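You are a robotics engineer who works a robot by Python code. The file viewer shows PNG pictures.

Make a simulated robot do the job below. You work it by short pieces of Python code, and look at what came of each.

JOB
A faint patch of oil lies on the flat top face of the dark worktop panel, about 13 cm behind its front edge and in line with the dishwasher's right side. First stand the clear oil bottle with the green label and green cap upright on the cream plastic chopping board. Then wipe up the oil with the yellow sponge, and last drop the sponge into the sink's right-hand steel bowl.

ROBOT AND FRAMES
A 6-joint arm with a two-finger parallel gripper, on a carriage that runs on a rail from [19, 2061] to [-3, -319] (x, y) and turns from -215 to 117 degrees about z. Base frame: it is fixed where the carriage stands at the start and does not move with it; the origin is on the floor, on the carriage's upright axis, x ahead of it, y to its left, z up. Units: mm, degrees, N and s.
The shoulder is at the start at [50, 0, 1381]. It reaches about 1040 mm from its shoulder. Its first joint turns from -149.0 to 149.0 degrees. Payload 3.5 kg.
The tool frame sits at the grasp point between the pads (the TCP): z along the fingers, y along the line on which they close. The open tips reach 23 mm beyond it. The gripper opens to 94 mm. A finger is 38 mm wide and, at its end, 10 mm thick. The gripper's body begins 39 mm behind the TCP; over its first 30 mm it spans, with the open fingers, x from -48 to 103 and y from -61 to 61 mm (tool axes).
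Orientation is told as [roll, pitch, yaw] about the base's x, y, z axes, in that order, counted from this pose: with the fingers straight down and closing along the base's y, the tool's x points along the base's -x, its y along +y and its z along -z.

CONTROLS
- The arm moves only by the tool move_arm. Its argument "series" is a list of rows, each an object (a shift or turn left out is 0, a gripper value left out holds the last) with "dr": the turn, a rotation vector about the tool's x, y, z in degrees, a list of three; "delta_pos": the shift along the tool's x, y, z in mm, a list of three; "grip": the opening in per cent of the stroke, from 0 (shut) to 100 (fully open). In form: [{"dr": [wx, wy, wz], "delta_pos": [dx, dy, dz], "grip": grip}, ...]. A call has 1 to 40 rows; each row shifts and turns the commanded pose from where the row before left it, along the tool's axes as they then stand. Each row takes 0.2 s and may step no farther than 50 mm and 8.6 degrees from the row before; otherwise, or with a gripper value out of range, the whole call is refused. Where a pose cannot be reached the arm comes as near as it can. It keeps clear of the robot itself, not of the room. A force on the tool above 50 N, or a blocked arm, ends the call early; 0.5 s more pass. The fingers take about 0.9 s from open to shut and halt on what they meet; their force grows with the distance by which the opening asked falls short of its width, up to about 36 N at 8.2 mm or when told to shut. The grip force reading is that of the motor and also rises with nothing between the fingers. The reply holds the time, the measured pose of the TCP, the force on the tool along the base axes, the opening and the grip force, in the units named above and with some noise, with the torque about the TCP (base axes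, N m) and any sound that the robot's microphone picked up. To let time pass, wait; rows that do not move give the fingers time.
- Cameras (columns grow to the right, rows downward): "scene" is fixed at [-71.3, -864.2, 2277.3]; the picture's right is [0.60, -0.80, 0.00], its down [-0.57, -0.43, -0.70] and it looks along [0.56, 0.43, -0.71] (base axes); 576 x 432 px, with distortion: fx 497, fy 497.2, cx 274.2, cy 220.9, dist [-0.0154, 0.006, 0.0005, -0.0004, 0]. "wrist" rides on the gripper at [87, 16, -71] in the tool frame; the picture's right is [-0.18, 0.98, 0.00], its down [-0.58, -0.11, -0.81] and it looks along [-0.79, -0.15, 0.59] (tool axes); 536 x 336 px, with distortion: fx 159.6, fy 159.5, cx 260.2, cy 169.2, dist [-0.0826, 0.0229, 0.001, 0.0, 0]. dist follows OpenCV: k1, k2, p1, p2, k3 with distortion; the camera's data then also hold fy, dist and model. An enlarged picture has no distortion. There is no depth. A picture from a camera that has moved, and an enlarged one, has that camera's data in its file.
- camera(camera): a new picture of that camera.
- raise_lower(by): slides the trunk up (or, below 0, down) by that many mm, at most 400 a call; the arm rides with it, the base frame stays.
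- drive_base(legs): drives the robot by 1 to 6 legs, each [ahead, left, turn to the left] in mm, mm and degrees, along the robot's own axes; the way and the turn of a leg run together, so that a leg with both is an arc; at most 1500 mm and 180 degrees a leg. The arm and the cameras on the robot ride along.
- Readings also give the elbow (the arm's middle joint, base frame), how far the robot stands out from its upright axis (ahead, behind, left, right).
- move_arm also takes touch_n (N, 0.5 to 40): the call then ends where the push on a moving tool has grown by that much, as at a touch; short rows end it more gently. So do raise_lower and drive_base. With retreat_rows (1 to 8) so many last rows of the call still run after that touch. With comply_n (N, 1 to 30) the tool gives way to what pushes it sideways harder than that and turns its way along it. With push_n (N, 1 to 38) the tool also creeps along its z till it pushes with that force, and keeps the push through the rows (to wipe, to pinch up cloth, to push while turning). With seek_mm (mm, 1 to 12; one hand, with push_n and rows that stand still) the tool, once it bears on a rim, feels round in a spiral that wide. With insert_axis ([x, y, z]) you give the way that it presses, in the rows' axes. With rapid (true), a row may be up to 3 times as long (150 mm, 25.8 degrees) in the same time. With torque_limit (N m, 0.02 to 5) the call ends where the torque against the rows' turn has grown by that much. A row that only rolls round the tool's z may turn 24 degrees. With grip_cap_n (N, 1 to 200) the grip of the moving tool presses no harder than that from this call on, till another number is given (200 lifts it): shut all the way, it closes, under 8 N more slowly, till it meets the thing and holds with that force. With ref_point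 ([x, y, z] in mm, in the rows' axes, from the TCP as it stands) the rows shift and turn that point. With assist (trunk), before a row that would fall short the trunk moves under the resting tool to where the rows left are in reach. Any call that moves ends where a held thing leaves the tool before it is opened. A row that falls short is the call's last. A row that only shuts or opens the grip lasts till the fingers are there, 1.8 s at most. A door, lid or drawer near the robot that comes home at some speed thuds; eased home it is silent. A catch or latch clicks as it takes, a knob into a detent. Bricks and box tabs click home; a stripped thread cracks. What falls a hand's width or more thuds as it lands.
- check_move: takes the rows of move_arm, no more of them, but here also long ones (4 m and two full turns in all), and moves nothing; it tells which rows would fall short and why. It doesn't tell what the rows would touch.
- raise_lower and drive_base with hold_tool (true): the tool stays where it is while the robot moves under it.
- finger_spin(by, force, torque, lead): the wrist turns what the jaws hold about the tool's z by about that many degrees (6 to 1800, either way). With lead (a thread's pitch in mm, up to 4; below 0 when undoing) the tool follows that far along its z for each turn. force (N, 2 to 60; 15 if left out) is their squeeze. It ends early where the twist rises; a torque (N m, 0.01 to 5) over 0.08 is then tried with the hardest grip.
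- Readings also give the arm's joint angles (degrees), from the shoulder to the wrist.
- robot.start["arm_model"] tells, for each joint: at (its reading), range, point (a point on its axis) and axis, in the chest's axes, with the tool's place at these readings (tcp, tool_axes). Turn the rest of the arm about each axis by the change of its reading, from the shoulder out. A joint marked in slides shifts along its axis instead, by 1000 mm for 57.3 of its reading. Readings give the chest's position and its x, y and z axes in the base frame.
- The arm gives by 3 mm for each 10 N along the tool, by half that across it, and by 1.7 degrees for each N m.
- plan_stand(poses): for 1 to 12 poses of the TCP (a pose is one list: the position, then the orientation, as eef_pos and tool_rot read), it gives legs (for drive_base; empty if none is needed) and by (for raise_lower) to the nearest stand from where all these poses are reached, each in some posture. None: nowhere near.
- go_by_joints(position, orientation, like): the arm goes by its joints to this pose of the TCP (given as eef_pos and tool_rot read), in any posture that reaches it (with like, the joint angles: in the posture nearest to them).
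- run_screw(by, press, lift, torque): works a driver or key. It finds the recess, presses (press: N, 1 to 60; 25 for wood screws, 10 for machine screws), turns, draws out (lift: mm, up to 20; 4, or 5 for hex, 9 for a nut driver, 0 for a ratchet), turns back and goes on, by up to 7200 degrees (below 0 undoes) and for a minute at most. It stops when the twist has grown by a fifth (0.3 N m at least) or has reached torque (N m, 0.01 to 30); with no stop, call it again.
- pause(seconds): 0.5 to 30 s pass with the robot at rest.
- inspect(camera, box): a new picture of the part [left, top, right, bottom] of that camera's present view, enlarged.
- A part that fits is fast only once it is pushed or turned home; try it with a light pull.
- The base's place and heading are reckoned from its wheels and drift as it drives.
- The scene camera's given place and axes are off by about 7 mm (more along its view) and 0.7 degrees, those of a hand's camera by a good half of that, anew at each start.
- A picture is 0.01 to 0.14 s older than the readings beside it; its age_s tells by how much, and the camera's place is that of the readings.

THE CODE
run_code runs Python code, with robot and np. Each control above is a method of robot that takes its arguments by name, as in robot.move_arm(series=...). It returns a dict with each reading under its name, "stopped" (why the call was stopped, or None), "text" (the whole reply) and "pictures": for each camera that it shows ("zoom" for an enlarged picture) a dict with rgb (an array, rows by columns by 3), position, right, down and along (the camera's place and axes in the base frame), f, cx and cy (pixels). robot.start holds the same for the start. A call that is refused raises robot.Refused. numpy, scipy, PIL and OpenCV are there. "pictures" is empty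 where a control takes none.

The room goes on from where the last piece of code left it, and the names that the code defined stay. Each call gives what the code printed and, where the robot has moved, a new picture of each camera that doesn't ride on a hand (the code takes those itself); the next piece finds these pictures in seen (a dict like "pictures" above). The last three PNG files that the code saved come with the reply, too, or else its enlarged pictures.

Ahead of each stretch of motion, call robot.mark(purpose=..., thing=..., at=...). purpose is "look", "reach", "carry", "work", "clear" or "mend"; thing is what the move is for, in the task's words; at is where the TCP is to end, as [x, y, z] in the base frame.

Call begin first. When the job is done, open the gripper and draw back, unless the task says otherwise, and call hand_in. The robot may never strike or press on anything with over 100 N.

Request:
begin()

```text
The code runs in /workdir/runs/start0.
clock: 0.0
eef_pos: [398.8, -345.9, 1209.8]
tool_rot: [0.0, 0.0, 0.0]
wrist_force: [-1.0, -0.1, -0.7]
wrist_torque: [0.01, -0.02, 0.0]
opening: 94.3
grasp_force: 0.1
joint angles: [44.8, 0.0, 3.2, 2.0, 0.0, -90.0, -44.8]
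elbow: [329.7, -278.1, 1384.3]
trunk travel left (down, up): [-906.0, 64.0]
robot x, y, heading: [-2.9, -3.9, 0.1]
stands out: [451.0, 287.0, 2272.0, 530.0]
chest position: [-0.2, 1.3, 1381.4]
chest axes: [[1.0, 0.0, 0.0], [0.0, 1.0, 0.0], [0.0, 0.0, 1.0]]
at 0 s; pictures: scene
```

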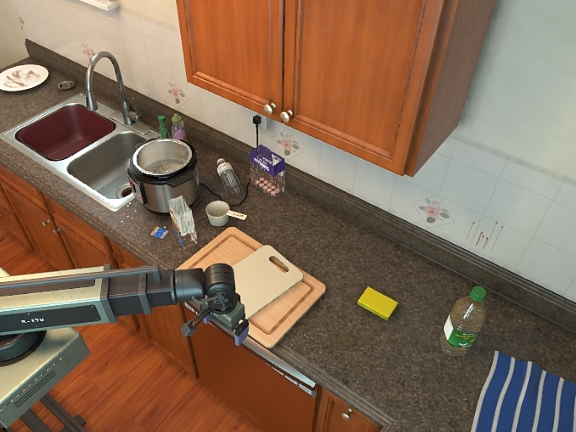

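```python
import json
print({k:(v if k not in('pictures',) else None) for k,v in robot.start.items()})
from PIL import Image
def save(p,name,scale=1):
    im=Image.fromarray(p['rgb'])
    if scale!=1: im=im.resize((int(im.width*scale),int(im.height*scale)),Image.LANCZOS)
    im.save(name)
s=robot.start['pictures']['scene']
print({k:v for k,v in s.items() if k!='rgb'})
save(s,'s0.png',2)
w=robot.camera(camera='wrist')
print(w['text'])
w0=w['pictures']['wrist']
print({k:v for k,v in w0.items() if k!='rgb'})
save(w0,'w0.png',2)
```

```text
{'stopped': None, 'text': 'clock: 0.0\neef_pos: [398.8, -345.9, 1209.8]\ntool_rot: [0.0, 0.0, 0.0]\nwrist_force: [-1.0, -0.1, -0.7]\nwrist_torque: [0.01, -0.02, 0.0]\nopening: 94.3\ngrasp_force: 0.1\njoint angles: [44.8, 0.0, 3.2, 2.0, 0.0, -90.0, -44.8]\nelbow: [329.7, -278.1, 1384.3]\ntrunk travel left (down, up): [-906.0, 64.0]\nrobot x, y, heading: [-2.9, -3.9, 0.1]\nstands out: [451.0, 287.0, 2272.0, 530.0]\nchest position: [-0.2, 1.3, 1381.4]\nchest axes: [[1.0, 0.0, 0.0], [0.0, 1.0, 0.0], [0.0, 0.0, 1.0]]', 'clock': 0.0, 'eef_pos': [398.8, -345.9, 1209.8], 'tool_rot': [0.0, 0.0, 0.0], 'wrist_force': [-1.0, -0.1, -0.7], 'wrist_torque': [0.01, -0.02, 0.0], 'opening': 94.3, 'grasp_force': 0.1, 'joint angles': [44.8, 0.0, 3.2, 2.0, 0.0, -90.0, -44.8], 'elbow': [329.7, -278.1, 1384.3], 'trunk travel left (down, up)': [-906.0, 64.0], 'robot x, y, heading': [-2.9, -3.9, 0.1], 'stands out': [451.0, 287.0, 2272.0, 530.0], 'chest position': [-0.2, 1.3, 1381.4], 'chest axes': [[1.0, 0.0, 0.0], [0.0, 1.0, 0.0], [0.0, 0.0, 1.0]], 'pictures': None, 'arm_model': {'at': [44.81, 0.0, 3.24, 2.01, 0.0, -90.0, -44.81], 'range': [[-147.0, 147.0], [0.0, 0.0], [0.0, 14.0], [0.0, 14.0], [-164.0, 164.0], [-115.0, 115.0], [-172.0, 172.0]], 'point': [[50.0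, 0.0, -110.0], [50.0, 0.0, 0.0], [288.8, -237.2, 0.0], [327.9, -276.1, 0.0], [327.9, -276.1, 0.0], [398.8, -346.5, 0.0], [398.8, -346.5, -65.0]], 'axis': [[0.0, 0.0, -1.0], [0.0, 0.0, 0.0], [0.7094, -0.7048, 0.0], [0.7094, -0.7048, 0.0], [0.7094, -0.7048, 0.0], [-0.7048, -0.7094, 0.0001], [-0.0001, 0.0, -1.0]], 'slides': [False, False, True, True, False, False, False], 'tcp': [398.8, -346.5, -172.0], 'tool_axes': [[-1.0, 0.0001, 0.0001], [0.0, 1.0, 0.0], [-0.0001, 0.0, -1.0]]}}
{'position': array([ -71.3, -864.2, 2277.3]), 'right': array([ 0.604, -0.797,  0.   ]), 'down': array([-0.5661, -0.429 , -0.7039]), 'along': array([ 0.561 ,  0.4251, -0.7103]), 'f': 497.0, 'cx': 274.2, 'cy': 220.9, 'fy': 497.2, 'dist': array([-0.0154,  0.006 ,  0.0005, -0.0004,  0.    ]), 'model': 'radial', 'age_s': 0.05}
taken
{'position': array([ 313.5, -331.1, 1279.9]), 'right': array([ 1.858e-01,  9.826e-01, -9.000e-04]), 'down': array([ 0.5812, -0.1091,  0.8065]), 'along': array([ 0.7924, -0.1504, -0.5913]), 'f': 159.6, 'cx': 260.2, 'cy': 169.2, 'fy': 159.5, 'dist': array([-0.0826,  0.0229,  0.001 ,  0.    ,  0.    ]), 'model': 'radial', 'age_s': 0.034}
at 0 s; pictures: s0.png, w0.png
```

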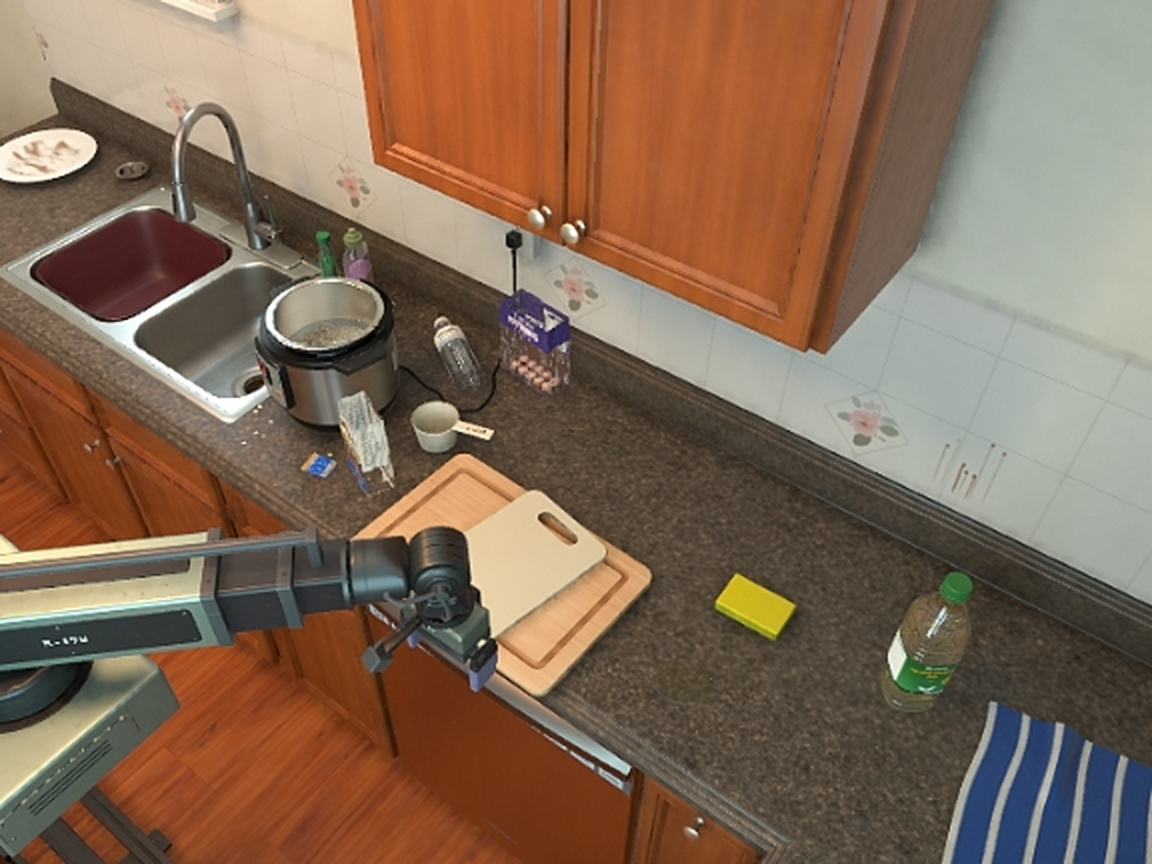

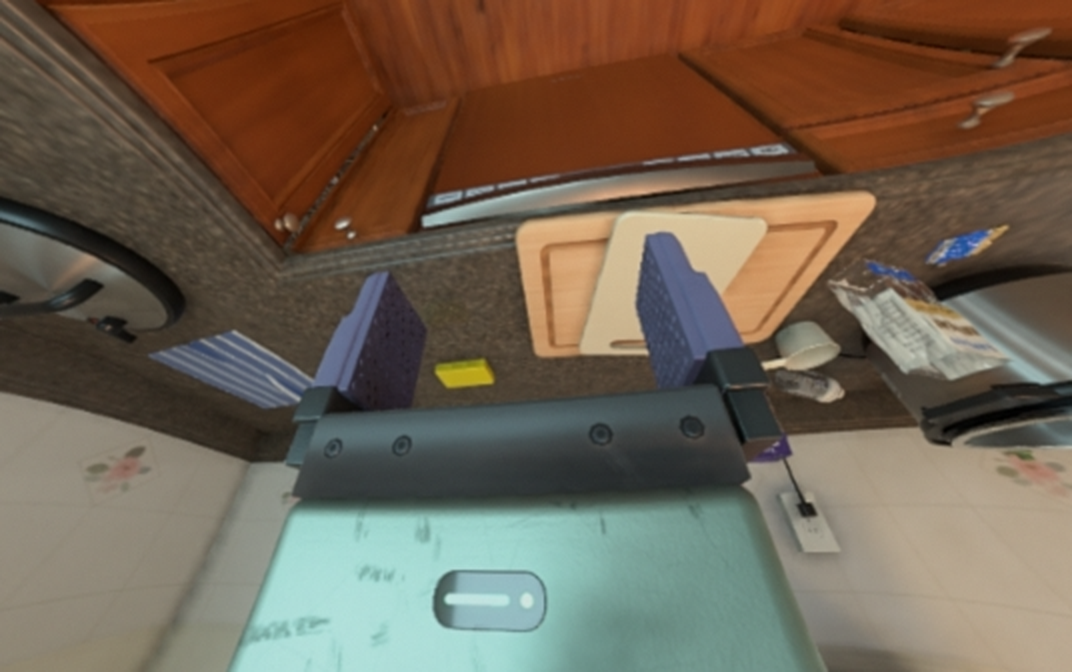

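```python
Z={}
def zoom(cam,box,name):
    r=robot.inspect(camera=cam,box=box)
    p=r['pictures']['zoom']; Z[name]=p
    print(name,p['rgb'].shape,{k:v for k,v in p.items() if k!='rgb'})
    save(p,name+'.png')
    return p
zoom('scene',[420,270,510,370],'zb')
zoom('scene',[290,270,410,390],'zo')
zoom('scene',[165,215,335,360],'zc')
```

```text
zb (435, 576, 3) {'position': array([ -71.3, -864.2, 2277.3]), 'right': array([ 0.604, -0.797,  0.   ]), 'down': array([-0.5661, -0.429 , -0.7039]), 'along': array([ 0.561 ,  0.4251, -0.7103]), 'f': 2153.4, 'cx': -541.8, 'cy': -213.1, 'age_s': 0.05}
zo (435, 576, 3) {'position': array([ -71.3, -864.2, 2277.3]), 'right': array([ 0.604, -0.797,  0.   ]), 'down': array([-0.5661, -0.429 , -0.7039]), 'along': array([ 0.561 ,  0.4251, -0.7103]), 'f': 1797.3, 'cx': 13.1, 'cy': -177.5, 'age_s': 0.05}
zc (435, 576, 3) {'position': array([ -71.3, -864.2, 2277.3]), 'right': array([ 0.604, -0.797,  0.   ]), 'down': array([-0.5661, -0.429 , -0.7039]), 'along': array([ 0.561 ,  0.4251, -0.7103]), 'f': 1489.8, 'cx': 360.5, 'cy': 17.7, 'age_s': 0.05}
at 0 s; pictures: zb.png, zo.png, zc.png
```

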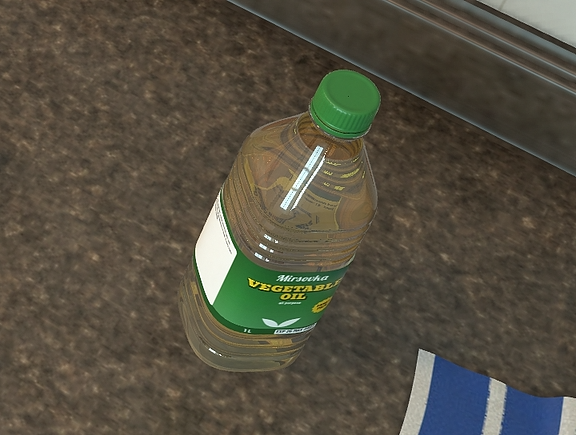

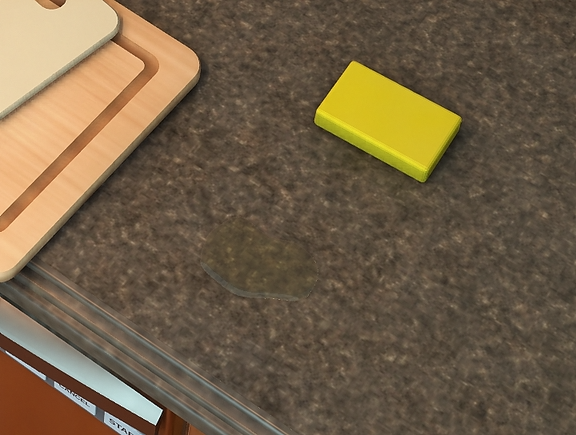

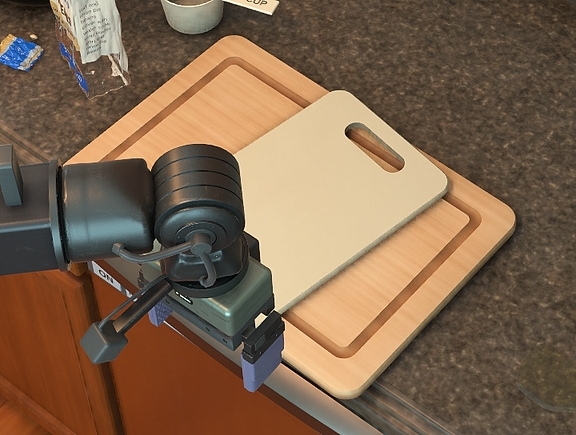

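```python
zoom('wrist',[190,115,290,205],'wo')
zoom('wrist',[245,85,445,195],'wc')
zoom('scene',[305,305,380,375],'zo2')
```

```text
wo (332, 536, 3) {'position': array([ 313.5, -331.1, 1279.9]), 'right': array([ 1.858e-01,  9.826e-01, -9.000e-04]), 'down': array([ 0.5812, -0.1091,  0.8065]), 'along': array([ 0.7924, -0.1504, -0.5913]), 'f': 574.8, 'cx': 343.3, 'cy': 200.3, 'age_s': 0.034}
wc (332, 536, 3) {'position': array([ 313.5, -331.1, 1279.9]), 'right': array([ 1.858e-01,  9.826e-01, -9.000e-04]), 'down': array([ 0.5812, -0.1091,  0.8065]), 'along': array([ 0.7924, -0.1504, -0.5913]), 'f': 397.1, 'cx': 38.6, 'cy': 245.3, 'age_s': 0.034}
zo2 (435, 576, 3) {'position': array([ -71.3, -864.2, 2277.3]), 'right': array([ 0.604, -0.797,  0.   ]), 'down': array([-0.5661, -0.429 , -0.7039]), 'along': array([ 0.561 ,  0.4251, -0.7103]), 'f': 3082.6, 'cx': -136.5, 'cy': -521.8, 'age_s': 0.05}
at 0 s; pictures: wo.png, wc.png, zo2.png
```

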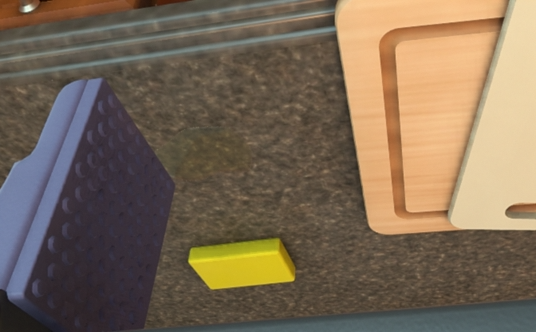

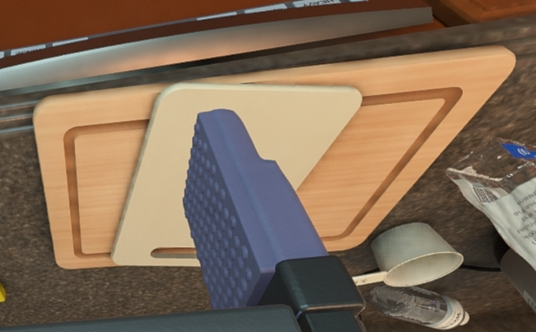

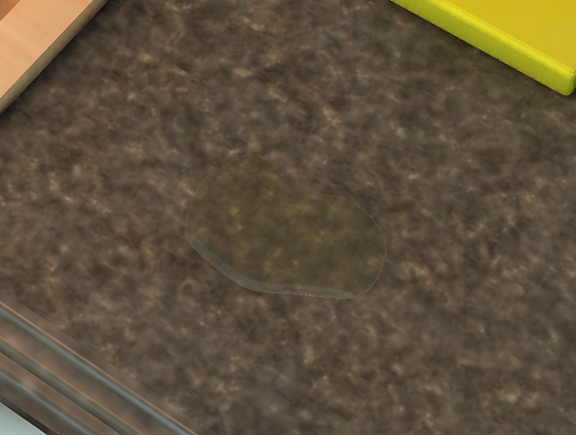

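```python
import cv2
from scipy.spatial.transform import Rotation as Rot
np.set_printoptions(precision=1,suppress=True)
def ray(p,uv):
    fx=p['f']; fy=p.get('fy',fx)
    K=np.array([[fx,0,p['cx']],[0,fy,p['cy']],[0,0,1.]])
    d=p.get('dist',None)
    if d is None: x=(uv[0]-p['cx'])/fx; y=(uv[1]-p['cy'])/fy
    else:
        x,y=cv2.undistortPointsIter(np.array([[uv]],float),K,np.array(d),None,None,(3,100,1e-9))[0,0]
    v=np.array(p['right'])*x+np.array(p['down'])*y+np.array(p['along'])
    return np.array(p['position'],float),v/np.linalg.norm(v)
def onz(p,uv,z):
    o,v=ray(p,uv); return o+v*(z-o[2])/v[2]
def onx(p,uv,x):
    o,v=ray(p,uv); return o+v*(x-o[0])/v[0]
def tri(*obs):
    A=np.zeros((3,3));b=np.zeros(3);R=[]
    for p,uv in obs:
        o,v=ray(p,uv);M=np.eye(3)-np.outer(v,v);A+=M;b+=M@o;R.append((o,M))
    X=np.linalg.solve(A,b)
    return X,[round(float(np.linalg.norm(M@(X-o))),1) for o,M in R]
def proj(p,X):
    X=np.atleast_2d(np.array(X,float))-p['position']
    c=np.stack([X@p['right'],X@p['down'],X@p['along']],1)
    fx=p['f']; fy=p.get('fy',fx)
    K=np.array([[fx,0,p['cx']],[0,fy,p['cy']],[0,0,1.]])
    return cv2.projectPoints(c,np.zeros(3),np.zeros(3),K,np.array(p.get('dist',np.zeros(5))))[0][:,0]
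print('sponge')
for a,b in [((316,113),(280,241)),((427,172),(189,259)),((461,118),(210,289)),((353,61),(295,279))]:
    print(tri((Z['zo'],a),(Z['wo'],b)))
print('oil',tri((Z['zo2'],(285,228)),(Z['wo'],(208,152))))
print('wood groove inner corner far',tri((Z['zo'],(146,64)),(Z['wo'],(404,211))))
print('wood groove inner corner near',tri((Z['zc'],(342,347)),(Z['wo'],(396,42))))
print('cream far right corner',tri((Z['zc'],(448,180)),(Z['wo'],(451,226))))
print('cream slot right end',tri((Z['zc'],(402,167)),(Z['wo'],(505,211))))
```

```text
sponge
(array([ 859.8, -505.5,  926.3]), [5.7, 5.7])
(array([ 857.7, -616.6,  938.1]), [3.6, 3.6])
(array([ 923.3, -615.1,  944. ]), [3.7, 3.7])
(array([ 924.2, -505.1,  939.9]), [3.4, 3.4])
oil (array([ 708.3, -538.3,  912.5]), [3.5, 3.5])
wood groove inner corner far (array([ 804.3, -356.4,  940.4]), [5.0, 5.0])
wood groove inner corner near (array([ 585.8, -342.2,  943.1]), [3.1, 3.1])
cream far right corner (array([ 827.6, -309.8,  949.2]), [5.2, 5.2])
cream slot right end (array([ 815.1, -254.9,  945. ]), [4.5, 4.5])
at 0 s; pictures: none, as the robot has not moved
```

```python
zoom('scene',[40,90,210,230],'zs')
zoom('scene',[435,280,500,362],'zb2')
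H=915
for uv in [(185,230),(245,152),(385,240),(355,298),(255,292),(350,195),(205,175)]:
    print('oil',onz(Z['zo2'],uv,H))
for uv in [(316,113),(427,172),(461,118),(353,61)]:
    print('sp top',onz(Z['zo'],uv,H+25))
for uv in [(315,124),(424,183),(460,129)]:
    print('sp bot',onz(Z['zo'],uv,H))
for uv in [(340,86),(456,182),(285,308),(236,152)]:
    print('cream',onz(Z['zc'],uv,H+30))
for uv in [(163,83),(370,88),(108,264)]:
    print('cream w',onz(Z['wc'],uv,H+30))
print('bottle base',onz(Z['zb'],(243,322),H))
for h in (230,250,270,290): print(h,onz(Z['zb'],(349,92),H+h))
print('cab corner',[onx(s,(403,175),x) for x in (820,850,880)], [onx(s,(187,82),x) for x in (820,850,880)])
print('backsplash',onz(s,(400,243),H),onz(s,(560,325),H))
print('front edge',onz(s,(320,384),H),onz(s,(392,422),H), onz(s,(110,238),H))
print('towel',onz(s,(496,351),H),onz(s,(473,431),H))
```

```text
zs (435, 576, 3) {'position': array([ -71.3, -864.2, 2277.3]), 'right': array([ 0.6, -0.8,  0. ]), 'down': array([-0.6, -0.4, -0.7]), 'along': array([ 0.6,  0.4, -0.7]), 'f': 1539.4, 'cx': 751.4, 'cy': 406.9, 'age_s': 0.05}
zb2 (435, 576, 3) {'position': array([ -71.3, -864.2, 2277.3]), 'right': array([ 0.6, -0.8,  0. ]), 'down': array([-0.6, -0.4, -0.7]), 'along': array([ 0.6,  0.4, -0.7]), 'f': 2627.3, 'cx': -737.6, 'cy': -313.0, 'age_s': 0.05}
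oil [ 679.3 -497.6  915. ]
oil [ 735.9 -497.4  915. ]
oil [ 734.9 -580.3  915. ]
oil [ 697.9 -585.   915. ]
oil [ 671. -544.  915.]
oil [ 746.5 -553.1  915. ]
oil [ 712.1 -488.4  915. ]
sp top [ 855.8 -504.8  940. ]
sp top [ 860.1 -614.6  940. ]
sp top [ 929.9 -611.7  940. ]
sp top [ 927.2 -502.4  940. ]
sp bot [ 862.  -503.6  915. ]
sp bot [ 865.5 -613.3  915. ]
sp bot [ 937.1 -611.9  915. ]
cream [ 873.8 -117.1  945. ]
cream [ 837.2 -311.8  945. ]
cream [ 589.1 -263.8  945. ]
cream [719.9 -84.1 945. ]
cream w [ 536.4 -257.7  945. ]
cream w [577.  -69.2 945. ]
cream w [ 829.2 -321.3  945. ]
bottle base [ 914.3 -821.1  915. ]
230 [ 950.  -815.8 1145. ]
250 [ 932.  -816.7 1165. ]
270 [ 914.  -817.5 1185. ]
290 [ 895.9 -818.4 1205. ]
cab corner [array([ 820. , -565.7, 1530.6]), array([ 850. , -555.7, 1505.5]), array([ 880. , -545.6, 1480.3])] [array([ 820. ,  131.6, 1531.4]), array([ 850. ,  165.1, 1506.3]), array([ 880. ,  198.6, 1481.2])]
backsplash [1194.2 -489.4  915. ] [ 1184.5 -1064.1   915. ]
front edge [ 552.1 -559.5  915. ] [ 578.6 -779.9  915. ] [562.5 385.8 915. ]
towel [ 968.2 -932.2  915. ] [ 689.6 -968.5  915. ]
at 0 s; pictures: zs.png, zb2.png
```

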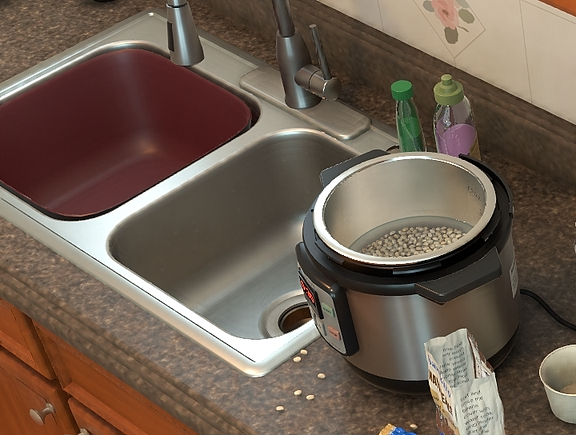

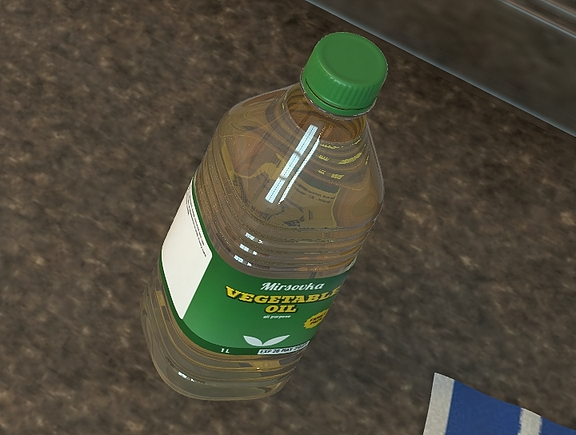

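```python
p=zoom('scene',[436,305,490,360],'zb3')
save(p,'zb3.png',2)
def ortho(p,z,xr,yr,res=0.25):
    # image: up=+x, left=+y
    xs=np.arange(xr[1],xr[0],-res); ys=np.arange(yr[1],yr[0],-res)
    XX,YY=np.meshgrid(xs,ys,indexing='ij')
    P=np.stack([XX,YY,np.full_like(XX,z)],-1).reshape(-1,3)-p['position']
    c=np.stack([P@p['right'],P@p['down'],P@p['along']],1)
    x=c[:,0]/c[:,2];y=c[:,1]/c[:,2]
    if 'dist' in p:
        k1,k2,p1,p2,k3=p['dist'];r2=x*x+y*y;k=1+k1*r2+k2*r2*r2
        x,y=x*k+2*p1*x*y+p2*(r2+2*x*x),y*k+p1*(r2+2*y*y)+2*p2*x*y
    u=(x*p['f']+p['cx']).reshape(XX.shape).astype(np.float32);v=(y*p.get('fy',p['f'])+p['cy']).reshape(XX.shape).astype(np.float32)
    return cv2.remap(p['rgb'],u,v,cv2.INTER_CUBIC)
def grid(im,xr,yr,res,step=20):
    im=im.copy()
    for x in range(int(np.ceil(xr[0]/step)*step),int(xr[1])+1,step):
        r=int((xr[1]-x)/res); cv2.line(im,(0,r),(12,r),(255,255,255),1); cv2.putText(im,str(x),(14,r+4),0,0.4,(255,255,255),1)
        for y in range(int(np.ceil(yr[0]/step)*step),int(yr[1])+1,step):
            c=int((yr[1]-y)/res); cv2.circle(im,(c,r),1,(0,255,255),-1)
    for y in range(int(np.ceil(yr[0]/step)*step),int(yr[1])+1,step):
        c=int((yr[1]-y)/res); cv2.line(im,(c,0),(c,12),(255,255,255),1); cv2.putText(im,str(y),(c-18,24),0,0.4,(255,255,255),1)
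    return im
xr=(820,1040);yr=(-900,-740)
Image.fromarray(grid(ortho(Z['zb2'],H,xr,yr),xr,yr,.25)).save('o1.png')
```

```text
zb3 (435, 576, 3) {'position': array([ -71.3, -864.2, 2277.3]), 'right': array([ 0.6, -0.8,  0. ]), 'down': array([-0.6, -0.4, -0.7]), 'along': array([ 0.6,  0.4, -0.7]), 'f': 3912.6, 'cx': -1203.5, 'cy': -663.0, 'age_s': 0.05}
at 0 s; pictures: zb3.png, o1.png
```

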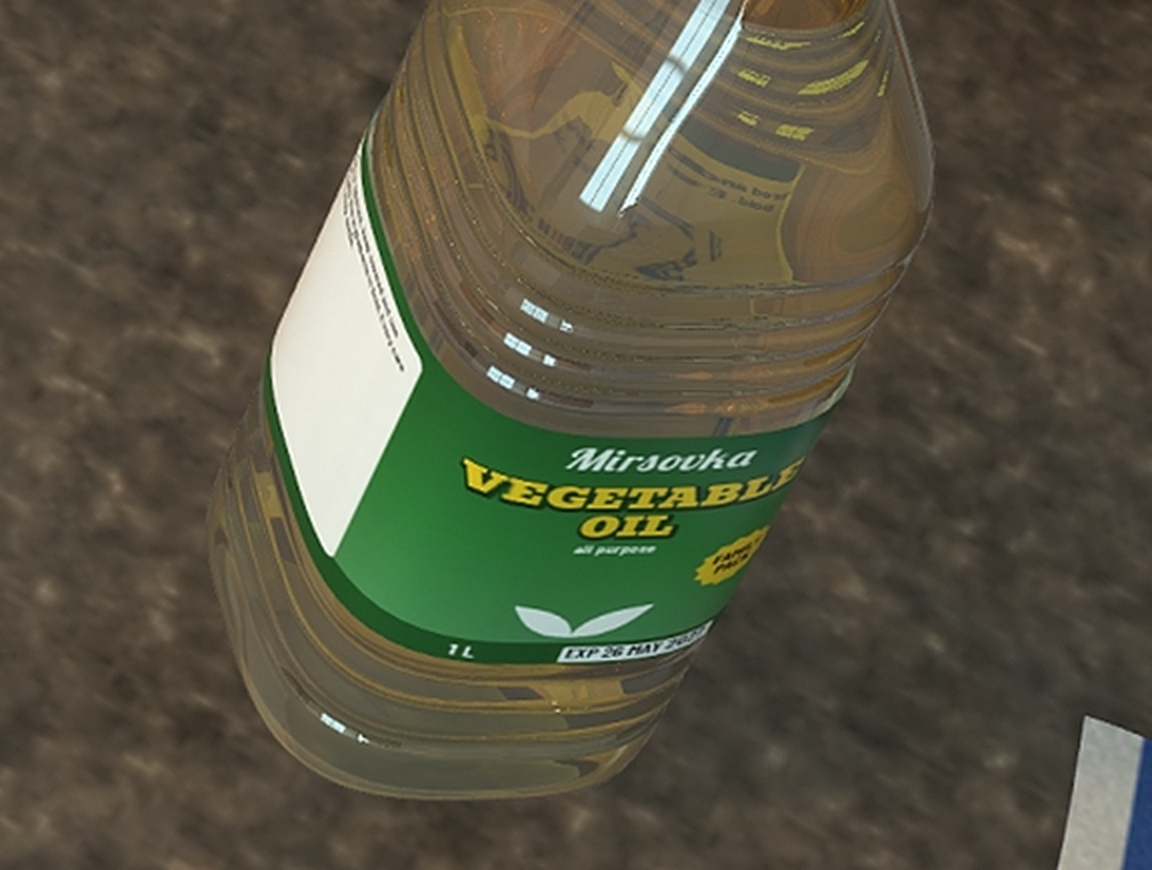

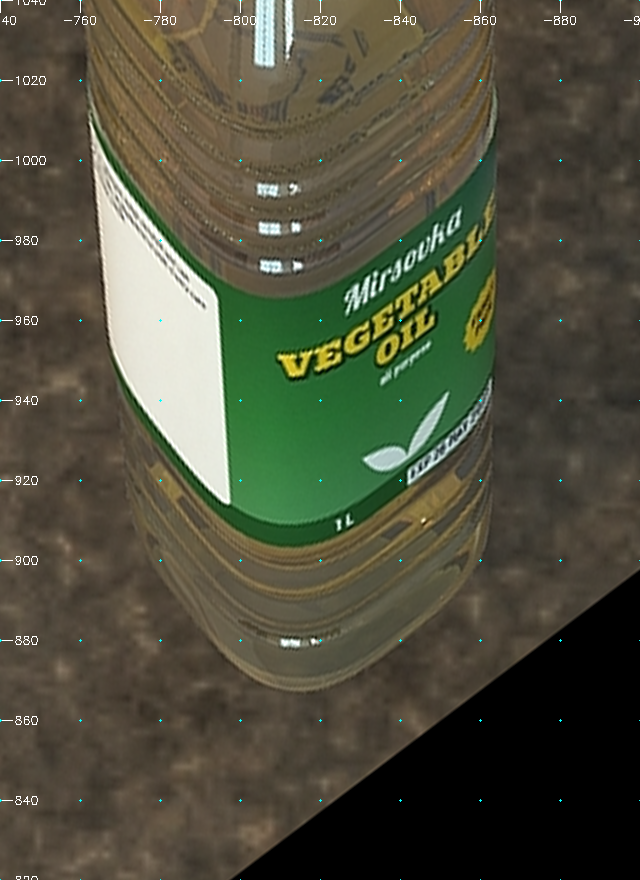

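```python
from scipy.optimize import least_squares
top=[(368,140),(372,190),(385,245),(405,305),(430,352),(470,392),(520,418),(580,432),(650,438),(720,437),(780,428),(825,412),(848,385)]
bot=[(264,375),(268,420),(280,480),(300,540),(330,590),(380,632),(440,655),(500,663),(570,663),(640,657),(700,642)]
def f2(u): return ((u[0]+.5)/2-.5,(u[1]+.5)/2-.5)
def res(q):
    cy,a,b,n,th,z1,z2=q; cx=914
    out=[]
    for pts,z in((top,z1),(bot,z2)):
        for u in pts:
            P=onz(Z['zb3'],f2(u),z)[:2]-[cx,cy]
            c,s_=np.cos(np.radians(th)),np.sin(np.radians(th))
            x=c*P[0]+s_*P[1]; y=-s_*P[0]+c*P[1]
            out.append(((abs(x/a)**n+abs(y/b)**n)**(1/n)-1)*a)
    out.append((a-b)*3)
    return out
r=least_squares(res,[-818,40,40,3.5,-52,1035,965]);print(r.x,np.std(r.fun))
def Rt(rpy): return Rot.from_euler('xyz',rpy,degrees=True).as_matrix()@np.diag([-1.,1,-1])
def rpy(R): return Rot.from_matrix(R@np.diag([-1.,1,-1])).as_euler('xyz',degrees=True)
def side(az,dip=0,up=True):
    a=np.radians(az);d=np.radians(dip)
    z=np.array([np.cos(a)*np.cos(d),np.sin(a)*np.cos(d),-np.sin(d)])
    x=np.array([np.cos(a)*np.sin(d),np.sin(a)*np.sin(d),np.cos(d)])*(1 if up else -1)
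    return np.stack([x,np.cross(z,x),z],1)
for up in (True,False):
    R=side(-53,5,up);print(rpy(R))
    print(robot.plan_stand(poses=[[908,-810,1030]+list(rpy(R))])['text'])
print(robot.plan_stand(poses=[[895,-558,945,0,0,90]])['text'])
for uv in [(110,245),(250,338),(290,130),(355,155),(298,316)]: print('sink',onz(Z['zs'],uv,H+3))
print('drain',[onz(Z['zs'],(298,316),z) for z in (760,740,720)])
print('pot base',onz(Z['zs'],(425,335),H), [onz(Z['zs'],(405,208),z) for z in (1100,1130,1160)])
print('faucet base',onz(Z['zs'],(303,100),H+10),[onz(Z['zs'],(187,58),z) for z in (1080,1120,1160)])
```

```text
[-817.7   41.6   41.6    3.1  -53.6 1044.6  965.8] 0.23442956421683175
[ -0.  85. 127.]
legs: None
by: None
[  0. -85. -53.]
legs: None
by: None
legs: None
by: None
sink [716.8 849.8 918. ]
sink [708.9 545.4 918. ]
sink [1050.7  861.8  918. ]
sink [1066.4  735.9  918. ]
sink [775.4 528.5 918. ]
drain [array([873.8, 690.4, 760. ]), array([886.2, 710.9, 740. ]), array([898.7, 731.4, 720. ])]
pot base [852.5 370.8 915. ] [array([ 875.8,  390.1, 1100. ]), array([ 851.6,  358.2, 1130. ]), array([ 827.5,  326.2, 1160. ])]
faucet base [1110.1  898.1  925. ] [array([ 945.8,  906.5, 1080. ]), array([ 911.8,  847.4, 1120. ]), array([ 877.8,  788.2, 1160. ])]
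at 0 s; pictures: scene
```

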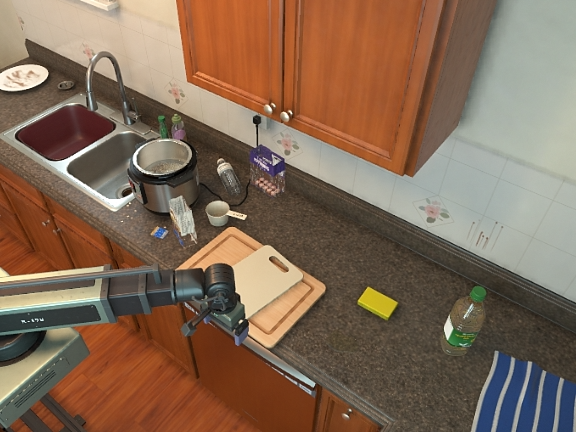

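```python
cur={'p':np.array(robot.start['eef_pos']),'R':Rt(robot.start['tool_rot'])}
def row(p0,R0,p1,R1,grip=None):
    d={'delta_pos':[float(v) for v in R0.T@(np.array(p1)-p0)],'dr':[float(v) for v in Rot.from_matrix(R0.T@R1).as_rotvec(degrees=True)]}
    if grip is not None: d['grip']=float(grip)
    return d
def chk(p,R): return robot.check_move(series=[row(cur['p'],cur['R'],p,R)])
for rr in (820,860,880,900):
    print(rr,chk([50+rr*.707,-rr*.707,1210],cur['R'])['text'])
for az in (-28,-40,-53):
  for dip in (0,20,45):
    R=side(az,dip,True)
    print(az,dip,robot.plan_stand(poses=[[908,-810,1030]+list(rpy(R))])['text'].replace('\n',' '))
for x in (800,840,870):
    print(x,robot.plan_stand(poses=[[x,-558,945,0,0,90]])['text'].replace('\n',' '))
```

```text
820 every row is in reach
860 every row is in reach
880 would fall short: row 1 (row 1: joint 2, 3 at its end (1 is at the shoulder); short by 8.0 mm and 0.0 degrees; no clear posture reaches the last pose from here; with assist the robot looks for a place from which the rows are in reach)
900 would fall short: row 1 (row 1: joint 2, 3 at its end (1 is at the shoulder); short by 29.0 mm and 0.0 degrees; no clear posture reaches the last pose from here; with assist the robot looks for a place from which the rows are in reach)
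solution.py:74: UserWarning: Gimbal lock detected. Setting third angle to zero since it is not possible to uniquely determine all angles.
-28 0 legs: None by: None
-28 20 legs: None by: None
-28 45 legs: None by: None
-40 0 legs: None by: None
-40 20 legs: None by: None
-40 45 legs: None by: None
-53 0 legs: None by: None
-53 20 legs: None by: None
-53 45 legs: None by: None
800 legs: None by: None
840 legs: None by: None
870 legs: None by: None
at 0 s; pictures: scene
```

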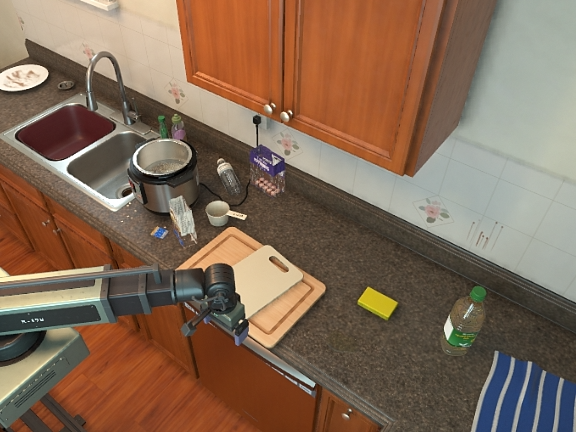

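```python
import warnings; warnings.filterwarnings('ignore')
def ps(*poses): return robot.plan_stand(poses=[list(map(float,p)) for p in poses])['text'].replace('\n',' ')
for P in [[400,-345,1210,0,0,0],[400,-345,1000,0,0,0],[700,-540,1000,0,0,0],[700,-540,945,0,0,0],[700,-540,945,0,0,90],[700,-540,945,0,0,-90],[800,-558,1200,0,0,0],[800,-558,1000,0,0,0],[800,-558,945,0,0,0],[800,-558,945,0,0,-90],[870,-558,1200,0,0,0],[850,700,1100,0,0,0],[600,-900,1200,0,0,0]]:
    print(P,ps(P))
for z in (1260,1180,1150,1100,1000):
    print(z,chk([400,-345,z],cur['R'])['text'])
```

```text
[400, -345, 1210, 0, 0, 0] legs: [] by: 0.0
[400, -345, 1000, 0, 0, 0] legs: None by: None
[700, -540, 1000, 0, 0, 0] legs: None by: None
[700, -540, 945, 0, 0, 0] legs: None by: None
[700, -540, 945, 0, 0, 90] legs: None by: None
[700, -540, 945, 0, 0, -90] legs: None by: None
[800, -558, 1200, 0, 0, 0] legs: None by: None
[800, -558, 1000, 0, 0, 0] legs: None by: None
[800, -558, 945, 0, 0, 0] legs: None by: None
[800, -558, 945, 0, 0, -90] legs: None by: None
[870, -558, 1200, 0, 0, 0] legs: None by: None
[850, 700, 1100, 0, 0, 0] legs: None by: None
[600, -900, 1200, 0, 0, 0] legs: None by: None
1260 would fall short: row 1 (row 1: the arm can't take that pose from this posture; short by 51.0 mm and 0.0 degrees; the last pose is in reach with the trunk moved by 50.0 mm; with assist the robot looks for a place from which the rows are in reach)
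1180 would fall short: row 1 (row 1: the arm can't take that pose from this posture; short by 29.0 mm and 0.0 degrees; no clear posture reaches the last pose from here; with assist the robot looks for a place from which the rows are in reach)
1150 would fall short: row 1 (row 1: the arm can't take that pose from this posture; short by 59.0 mm and 0.0 degrees; no clear posture reaches the last pose from here; with assist the robot looks for a place from which the rows are in reach)
1100 would fall short: row 1 (row 1: the arm can't take that pose from this posture; short by 109.0 mm and 0.0 degrees; no clear posture reaches the last pose from here; with assist the robot looks for a place from which the rows are in reach)
1000 would fall short: row 1 (row 1: the arm can't take that pose from this posture; short by 209.0 mm and 0.0 degrees; no clear posture reaches the last pose from here; with assist the robot looks for a place from which the rows are in reach)
at 0 s; pictures: scene
```

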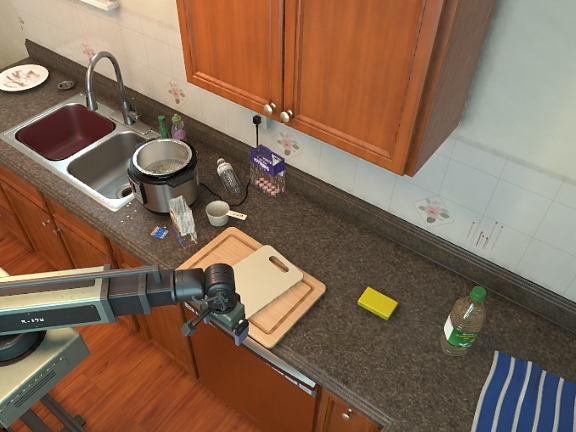

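```python
for z in (1159.4,1109.4,1059.4,1009.4,959.4,909.4):
    print(z,ps([400,-345,z,0,0,0]),'|',ps([800,-558,z,0,0,90]),'|',ps([880,-558,z,0,0,90]))
AM=robot.start['arm_model']
def fk(q,chest=np.array([0,0,1381.4]),hd=0):
    T=np.eye(4)
    for i in range(7):
        a=np.array(AM['axis'][i]);pt=np.array(AM['point'][i]);d=q[i]-AM['at'][i]
        M=np.eye(4)
        if np.linalg.norm(a)<.5: continue
        if AM['slides'][i]: M[:3,3]=a*d/57.3*1000
        else:
            Rm=Rot.from_rotvec(a/np.linalg.norm(a)*d,degrees=True).as_matrix();M[:3,:3]=Rm;M[:3,3]=pt-Rm@pt
        T=T@M
    B=Rot.from_euler('z',hd,degrees=True).as_matrix()
    return chest+B@(T[:3,:3]@AM['tcp']+T[:3,3]), B@T[:3,:3]@np.diag([-1.,1,-1])
def ik(p,R,chest,hd=0,sign=-1):
    B=Rot.from_euler('z',hd,degrees=True).as_matrix()
    w=B.T@(np.array(p)-172*R[:,2]-np.array([chest[0],chest[1],0]))-[50,0,0]
    j1=-np.degrees(np.arctan2(w[1],w[0]));rad=np.hypot(w[0],w[1])
    A=Rot.from_euler('z',hd-j1,degrees=True).as_matrix()
    L=A.T@R; z=L[:,2]
    j6=sign*np.degrees(np.arccos(np.clip(z[0],-1,1)))
    j5=np.degrees(np.arctan2(-sign*z[1],sign*z[2]))
    M=Rot.from_euler('x',j5,degrees=True).as_matrix()@Rot.from_euler('y',-(j6+90),degrees=True).as_matrix()@np.diag([-1.,1,-1])
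    N=M.T@L; j7=np.degrees(np.arctan2(N[1,0],N[0,0]))
    return np.array([j1,rad,j5,j6,j7,w[2]])
def fk2(k,chest,hd=0):
    j1,rad,j5,j6,j7,wz=k
    A=Rot.from_euler('z',hd-j1,degrees=True).as_matrix()
    R=A@Rot.from_euler('x',j5,degrees=True).as_matrix()@Rot.from_euler('y',-(j6+90),degrees=True).as_matrix()@np.diag([-1.,1,-1])@Rot.from_euler('z',j7,degrees=True).as_matrix()
    w=np.array([chest[0]+50*np.cos(np.radians(hd)),chest[1]+50*np.sin(np.radians(hd)),wz])+A[:,0]*rad
    return w+172*R[:,2],R
q=[20,0,5,5,-70,-30,60];P,R=fk(q);print(P,ik(P,R,[0,0]),fk2(ik(P,R,[0,0]),[0,0])[0])
for dip in (0,5,10):
  R=side(-53.6,dip);P=np.array([914,-818,1030])-8*side(-53.6)[:,2]
  for hd in (0,-22): print(dip,hd,ik(P,R,[-3,-319],hd))
for z in (1081.4,1031.4,981.4):
  R=side(-53.6,1);print(ps([909,-812,z-3]+list(rpy(R))))
print(ik([895,-558,940],Rt([0,0,90]),[-3,-319]),ik([895,-558,940],Rt([0,0,90]),[-3,-319],-15))
```

```text
1159.4 legs: None by: None | legs: None by: None | legs: None by: None
1109.4 legs: [] by: -100.0 | legs: [[-2.9, -316.6, 0.0]] by: -100.0 | legs: None by: None
1059.4 legs: None by: None | legs: None by: None | legs: None by: None
1009.4 legs: [] by: -200.0 | legs: [[-2.9, -316.6, 0.0]] by: -200.0 | legs: None by: None
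959.4 legs: None by: None | legs: None by: None | legs: None by: None
909.4 legs: [] by: -300.0 | legs: [[-2.9, -316.6, 0.0]] by: -300.0 | legs: None by: None
[ 702.2 -323.4 1352. ] [  20.   574.6  -70.   -30.    60.  1381.4] [ 702.2 -323.4 1352. ]
0 0 [  25.   838.6  -90.   -28.6  -90.  1030. ]
0 -22 [   1.7  834.2  -90.   -29.9  -90.  1030. ]
5 0 [  25.   839.2  -79.6  -29.   -99.1 1045. ]
5 -22 [   1.7  834.8  -80.   -30.2  -98.6 1045. ]
10 0 [  25.1  840.9  -69.7  -30.1 -107.7 1059.9]
10 -22 [   1.8  836.5  -70.5  -31.3 -106.9 1059.9]
legs: None by: None
legs: None by: None
legs: None by: None
[  15.7  881.     0.   -90.  -105.7 1112. ] [  -0.1  879.3    0.   -90.  -104.9 1112. ]
at 0 s; pictures: scene
```

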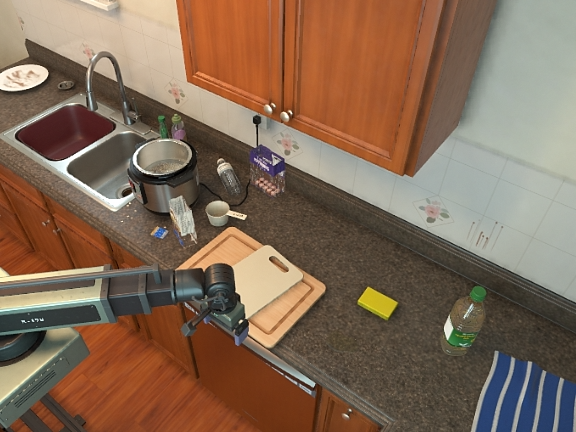

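```python
def rows_from(poses,p0=None,R0=None,grips=None):
    p0=cur['p'] if p0 is None else p0; R0=cur['R'] if R0 is None else R0
    out=[]
    for i,(p,R) in enumerate(poses):
        out.append(row(p0,R0,p,R,None if grips is None else grips[i])); p0,R0=np.array(p),R
    return out
ch=np.array([-0.2,1.3,1381.4])
k0=ik(cur['p'],cur['R'],ch);print(k0)
for up in (True,False):
  for dip in (0,5):
    k1=ik([909,-812,1030],side(-53.6,dip,up),[-3,-319]);k1[5]=k0[5]
    poses=[fk2(k0+(k1-k0)*t,ch) for t in np.linspace(0,1,21)[1:]]
    print(up,dip,k1,robot.check_move(series=rows_from(poses))['text'])
    print(ps(list(poses[-1][0])+list(rpy(poses[-1][1]))))
for dz in (0,-100,-200,-300,-400):
  for rad in (780,839):
    k1=np.array([25,rad,-79.6,-29,-99.1,1381.4+dz]);P,R=fk2(k1,[-3,-319]);print(dz,rad,P,ps(list(P)+list(rpy(R))))
```

```text
[  44.9  492.3    0.   -90.   -44.9 1381.8]
True 0 [  25.   838.6  -90.   -28.6  -90.  1381.8] every row is in reach
legs: [[-2.2, -234.0, 0.0]] by: 0.0
True 5 [  25.   839.1  -79.6  -29.   -99.1 1381.8] every row is in reach
legs: [[-2.2, -234.0, 0.0]] by: 0.0
False 0 [  25.   838.6  -90.   -28.6   90.  1381.8] every row is in reach
legs: [[-2.2, -234.0, 0.0]] by: 0.0
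False 5 [  25.   839.1  -79.6  -29.    80.9 1381.8] every row is in reach
legs: [[-2.2, -234.0, 0.0]] by: 0.0
0 780 [ 855.6 -786.6 1366.3] legs: [[-2.9, -316.6, 0.0]] by: 0.0
0 839 [ 909.1 -811.5 1366.3] legs: None by: None
-100 780 [ 855.6 -786.6 1266.3] legs: [[-2.9, -316.6, 0.0]] by: -100.0
-100 839 [ 909.1 -811.5 1266.3] legs: None by: None
-200 780 [ 855.6 -786.6 1166.3] legs: [[-2.9, -316.6, 0.0]] by: -200.0
-200 839 [ 909.1 -811.5 1166.3] legs: None by: None
-300 780 [ 855.6 -786.6 1066.3] legs: [[-2.9, -316.6, 0.0]] by: -300.0
-300 839 [ 909.1 -811.5 1066.3] legs: None by: None
-400 780 [ 855.6 -786.6  966.3] legs: [[-2.9, -316.6, 0.0]] by: -400.0
-400 839 [ 909.1 -811.5  966.3] legs: None by: None
at 0 s; pictures: scene
```

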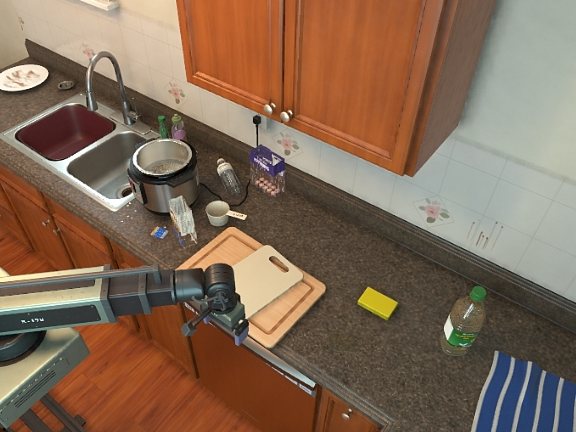

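```python
def upd(r,show=True):
    cur['p']=np.array(r['eef_pos']);cur['R']=Rt(r['tool_rot']);cur['r']=r
    cur['ch']=np.array(r['chest position']);ax=np.array(r['chest axes']);cur['hd']=np.degrees(np.arctan2(ax[0][1],ax[0][0]))
    if show: print(r['text']);print('stopped:',r['stopped'])
    return r
def ease(n):
    t=np.linspace(0,1,n+1)[1:]; return 0.5-0.5*np.cos(np.pi*t)
def okrows(rows,mm=45,dg=8.0):
    return all(np.linalg.norm(r['delta_pos'])<=mm and np.linalg.norm(r['dr'])<=dg for r in rows)
def jpath(P,R,mm=40,dg=7.5):
    k0=ik(cur['p'],cur['R'],cur['ch'],cur['hd']);k1=ik(P,R,cur['ch'],cur['hd']);k1[5]=k0[5]
    for n in range(2,41):
        poses=[fk2(k0+(k1-k0)*t,cur['ch'],cur['hd']) for t in ease(n)]
        if okrows(rows_from(poses),mm,dg): break
    return poses
AZ=-53.6;DIP=3
Bc=np.array([914,-818,1030.])
d=side(AZ)[:,2]
pre=Bc-115*d
robot.mark(purpose='reach',thing='clear oil bottle',at=[float(v) for v in Bc-10*d])
r=upd(robot.drive_base(legs=[[-2.9,-316.6,0]]))
w1=robot.camera(camera='wrist')['pictures']['wrist'];save(w1,'w1.png',2)
zoom('wrist',[110,110,410,215],'w1z')
poses=jpath(pre,side(AZ,DIP));rows=rows_from(poses)
print(len(rows),robot.check_move(series=rows)['text'])
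for P,R in poses[::3]+[poses[-1]]: print(P,P+R@[95,16,-71])
```

```text
clock: 2.4
eef_pos: [394.1, -660.7, 1208.7]
tool_rot: [-0.1, 0.1, -0.1]
wrist_force: [-0.4, 0.6, 0.6]
wrist_torque: [0.02, -0.01, 0.01]
opening: 94.3
grasp_force: 0.0
joint angles: [44.8, 0.0, 3.2, 2.0, 0.0, -90.0, -44.8]
elbow: [323.6, -589.0, 1380.6]
trunk travel left (down, up): [-906.0, 64.0]
robot x, y, heading: [-1.8, -311.5, -0.3]
stands out: [451.0, 287.0, 2583.0, 408.0]
chest position: [-2.3, -312.2, 1380.9]
chest axes: [[1.0, -0.0035, 0.0], [0.0035, 1.0, 0.0001], [0.0, -0.0001, 1.0]]
stopped: None
w1z (332, 536, 3) {'position': array([ 308.9, -643.9, 1279.5]), 'right': array([ 0.2,  1. , -0. ]), 'down': array([ 0.6, -0.1,  0.8]), 'along': array([ 0.8, -0.2, -0.6]), 'f': 266.2, 'cx': 268.3, 'cy': 178.2, 'age_s': 0.043}
31 every row is in reach
[ 394.8 -661.6 1208.7] [ 299.9 -645.3 1279.8]
[ 405.3 -674.4 1209.2] [ 310.5 -658.1 1280.5]
[ 429.1 -700.3 1212.7] [ 334.9 -684.5 1284.8]
[ 468.  -733.6 1223.6] [ 375.4 -719.5 1298.1]
[ 522.9 -765.3 1244.7] [ 434.2 -753.2 1324.1]
[ 591.6 -785.4 1274.6] [ 509.8 -773.1 1361.1]
[ 667.2 -787.5 1307.6] [ 594.5 -770.9 1401.2]
[ 738.9 -773.2 1336.5] [ 675.2 -748.5 1434.7]
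[ 796.6 -751.3 1356.9] [ 739.6 -717.3 1456.5]
[ 833.2 -732.7 1368.2] [ 780.1 -691.6 1467.2]
[ 845.8 -725.4 1371.7] [ 793.8 -681.9 1470.3]
[ 845.8 -725.4 1371.7] [ 793.8 -681.9 1470.3]
at 2 s; pictures: scene, w1.png, w1z.png
```

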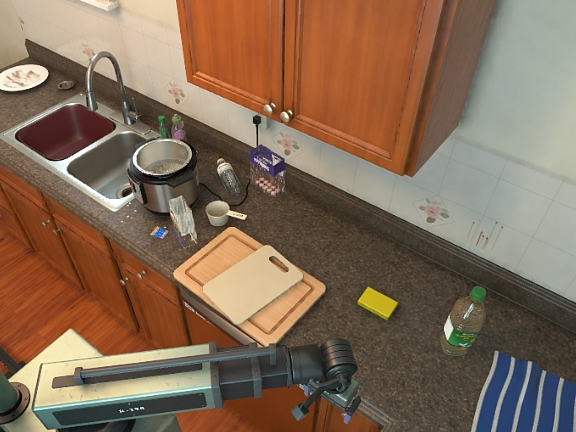

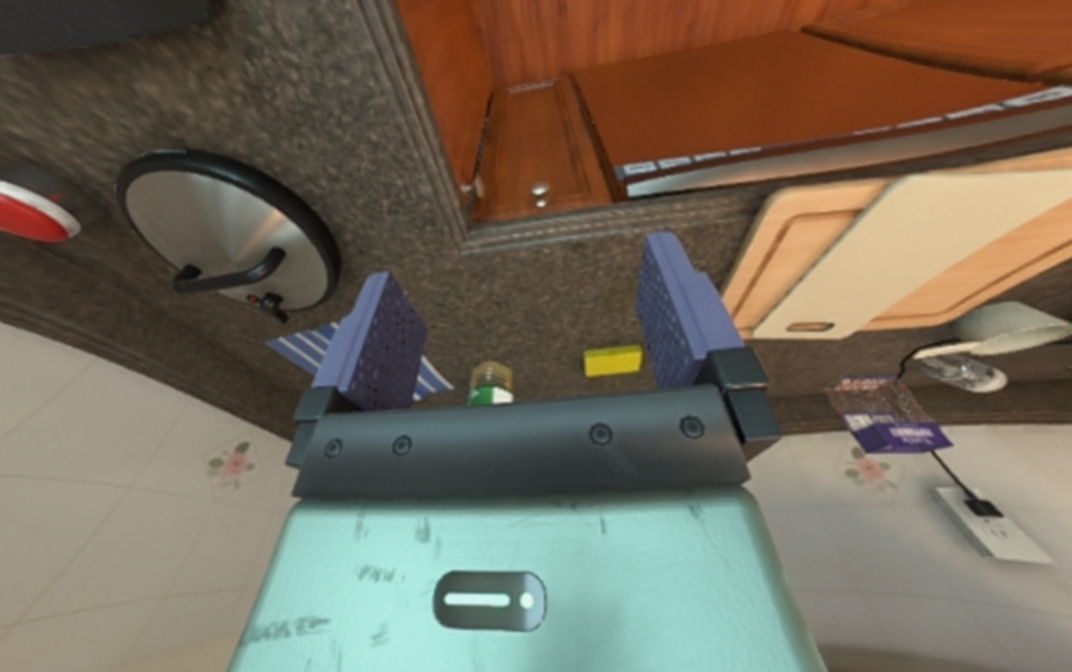

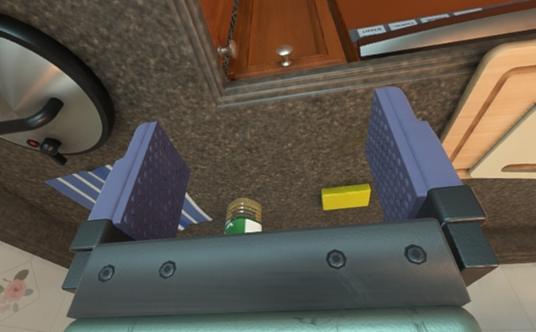

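```python
s1=seen['scene']
b=onx(s1,(458,127),1215);print('cab back',b,'front',onz(s1,(403,175),b[2]),onz(s1,(187,82),b[2]))
zoom('wrist',[215,160,335,210],'w1b')
zoom('scene',[165,215,335,360],'zc1')
```

```text
cab back [1215.  -560.5 1445.7] front [ 921.3 -531.8 1445.7] [ 922.4  246.  1445.7]
w1b (332, 536, 3) {'position': array([ 308.9, -643.9, 1279.5]), 'right': array([ 0.2,  1. , -0. ]), 'down': array([ 0.6, -0.1,  0.8]), 'along': array([ 0.8, -0.2, -0.6]), 'f': 699.9, 'cx': 200.5, 'cy': 94.8, 'age_s': 0.043}
zc1 (435, 576, 3) {'position': array([ -71.3, -864.2, 2277.3]), 'right': array([ 0.6, -0.8,  0. ]), 'down': array([-0.6, -0.4, -0.7]), 'along': array([ 0.6,  0.4, -0.7]), 'f': 1489.8, 'cx': 360.5, 'cy': 17.7, 'age_s': 0.06}
at 2 s; pictures: w1b.png, zc1.png
```

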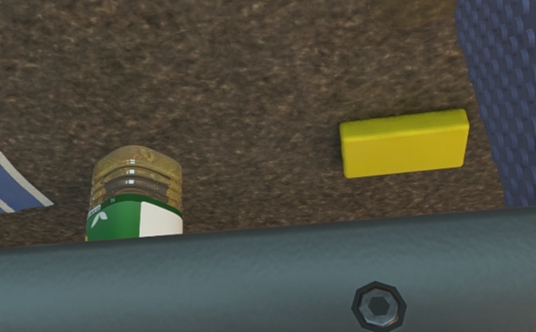

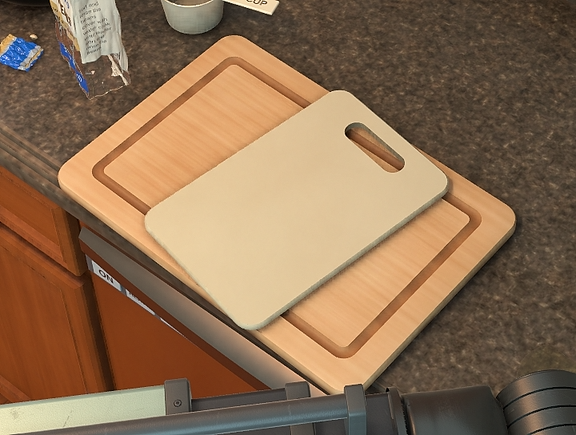

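```python
print(onz(Z['w1b'],(136,145),H),onz(Z['w1b'],(92,172),H+8),onz(Z['w1b'],(181,170),H+8))
for uv in [(340,123),(467,110)]: print(onz(Z['w1b'],uv,H))
for uv in [(342,139),(469,125),(345,178),(464,166)]: print(onz(Z['w1b'],uv,H+25))
r=upd(robot.move_arm(series=rows))
w2=robot.camera(camera='wrist')['pictures']['wrist'];save(w2,'w2.png',2)
```

```text
[ 867.2 -815.3  915. ] [ 896.6 -868.9  923. ] [ 909.1 -779.2  923. ]
[ 864.7 -618.5  915. ]
[ 864.5 -504.8  915. ]
[ 852.9 -619.2  940. ]
[ 850.3 -510.   940. ]
[ 925.  -618.2  940. ]
[ 922.3 -506.5  940. ]
clock: 9.1
eef_pos: [845.3, -724.3, 1372.0]
tool_rot: [-2.7, 87.1, 124.0]
wrist_force: [0.5, 0.2, 0.0]
wrist_torque: [0.0, 0.03, 0.01]
opening: 94.3
grasp_force: 0.1
joint angles: [21.4, 0.0, 10.5, 9.5, -84.5, -32.0, -94.5]
elbow: [651.4, -548.9, 1381.6]
joints allow a turn about the tool's z of: [260.0, -70.0]
trunk travel left (down, up): [-906.0, 64.0]
robot x, y, heading: [-1.8, -312.0, -0.3]
stands out: [910.0, 287.0, 2584.0, 464.0]
chest position: [-2.3, -312.6, 1381.3]
chest axes: [[1.0, -0.0034, 0.0], [0.0034, 1.0, 0.0], [0.0, 0.0, 1.0]]
stopped: None
at 9 s; pictures: scene, w2.png
```

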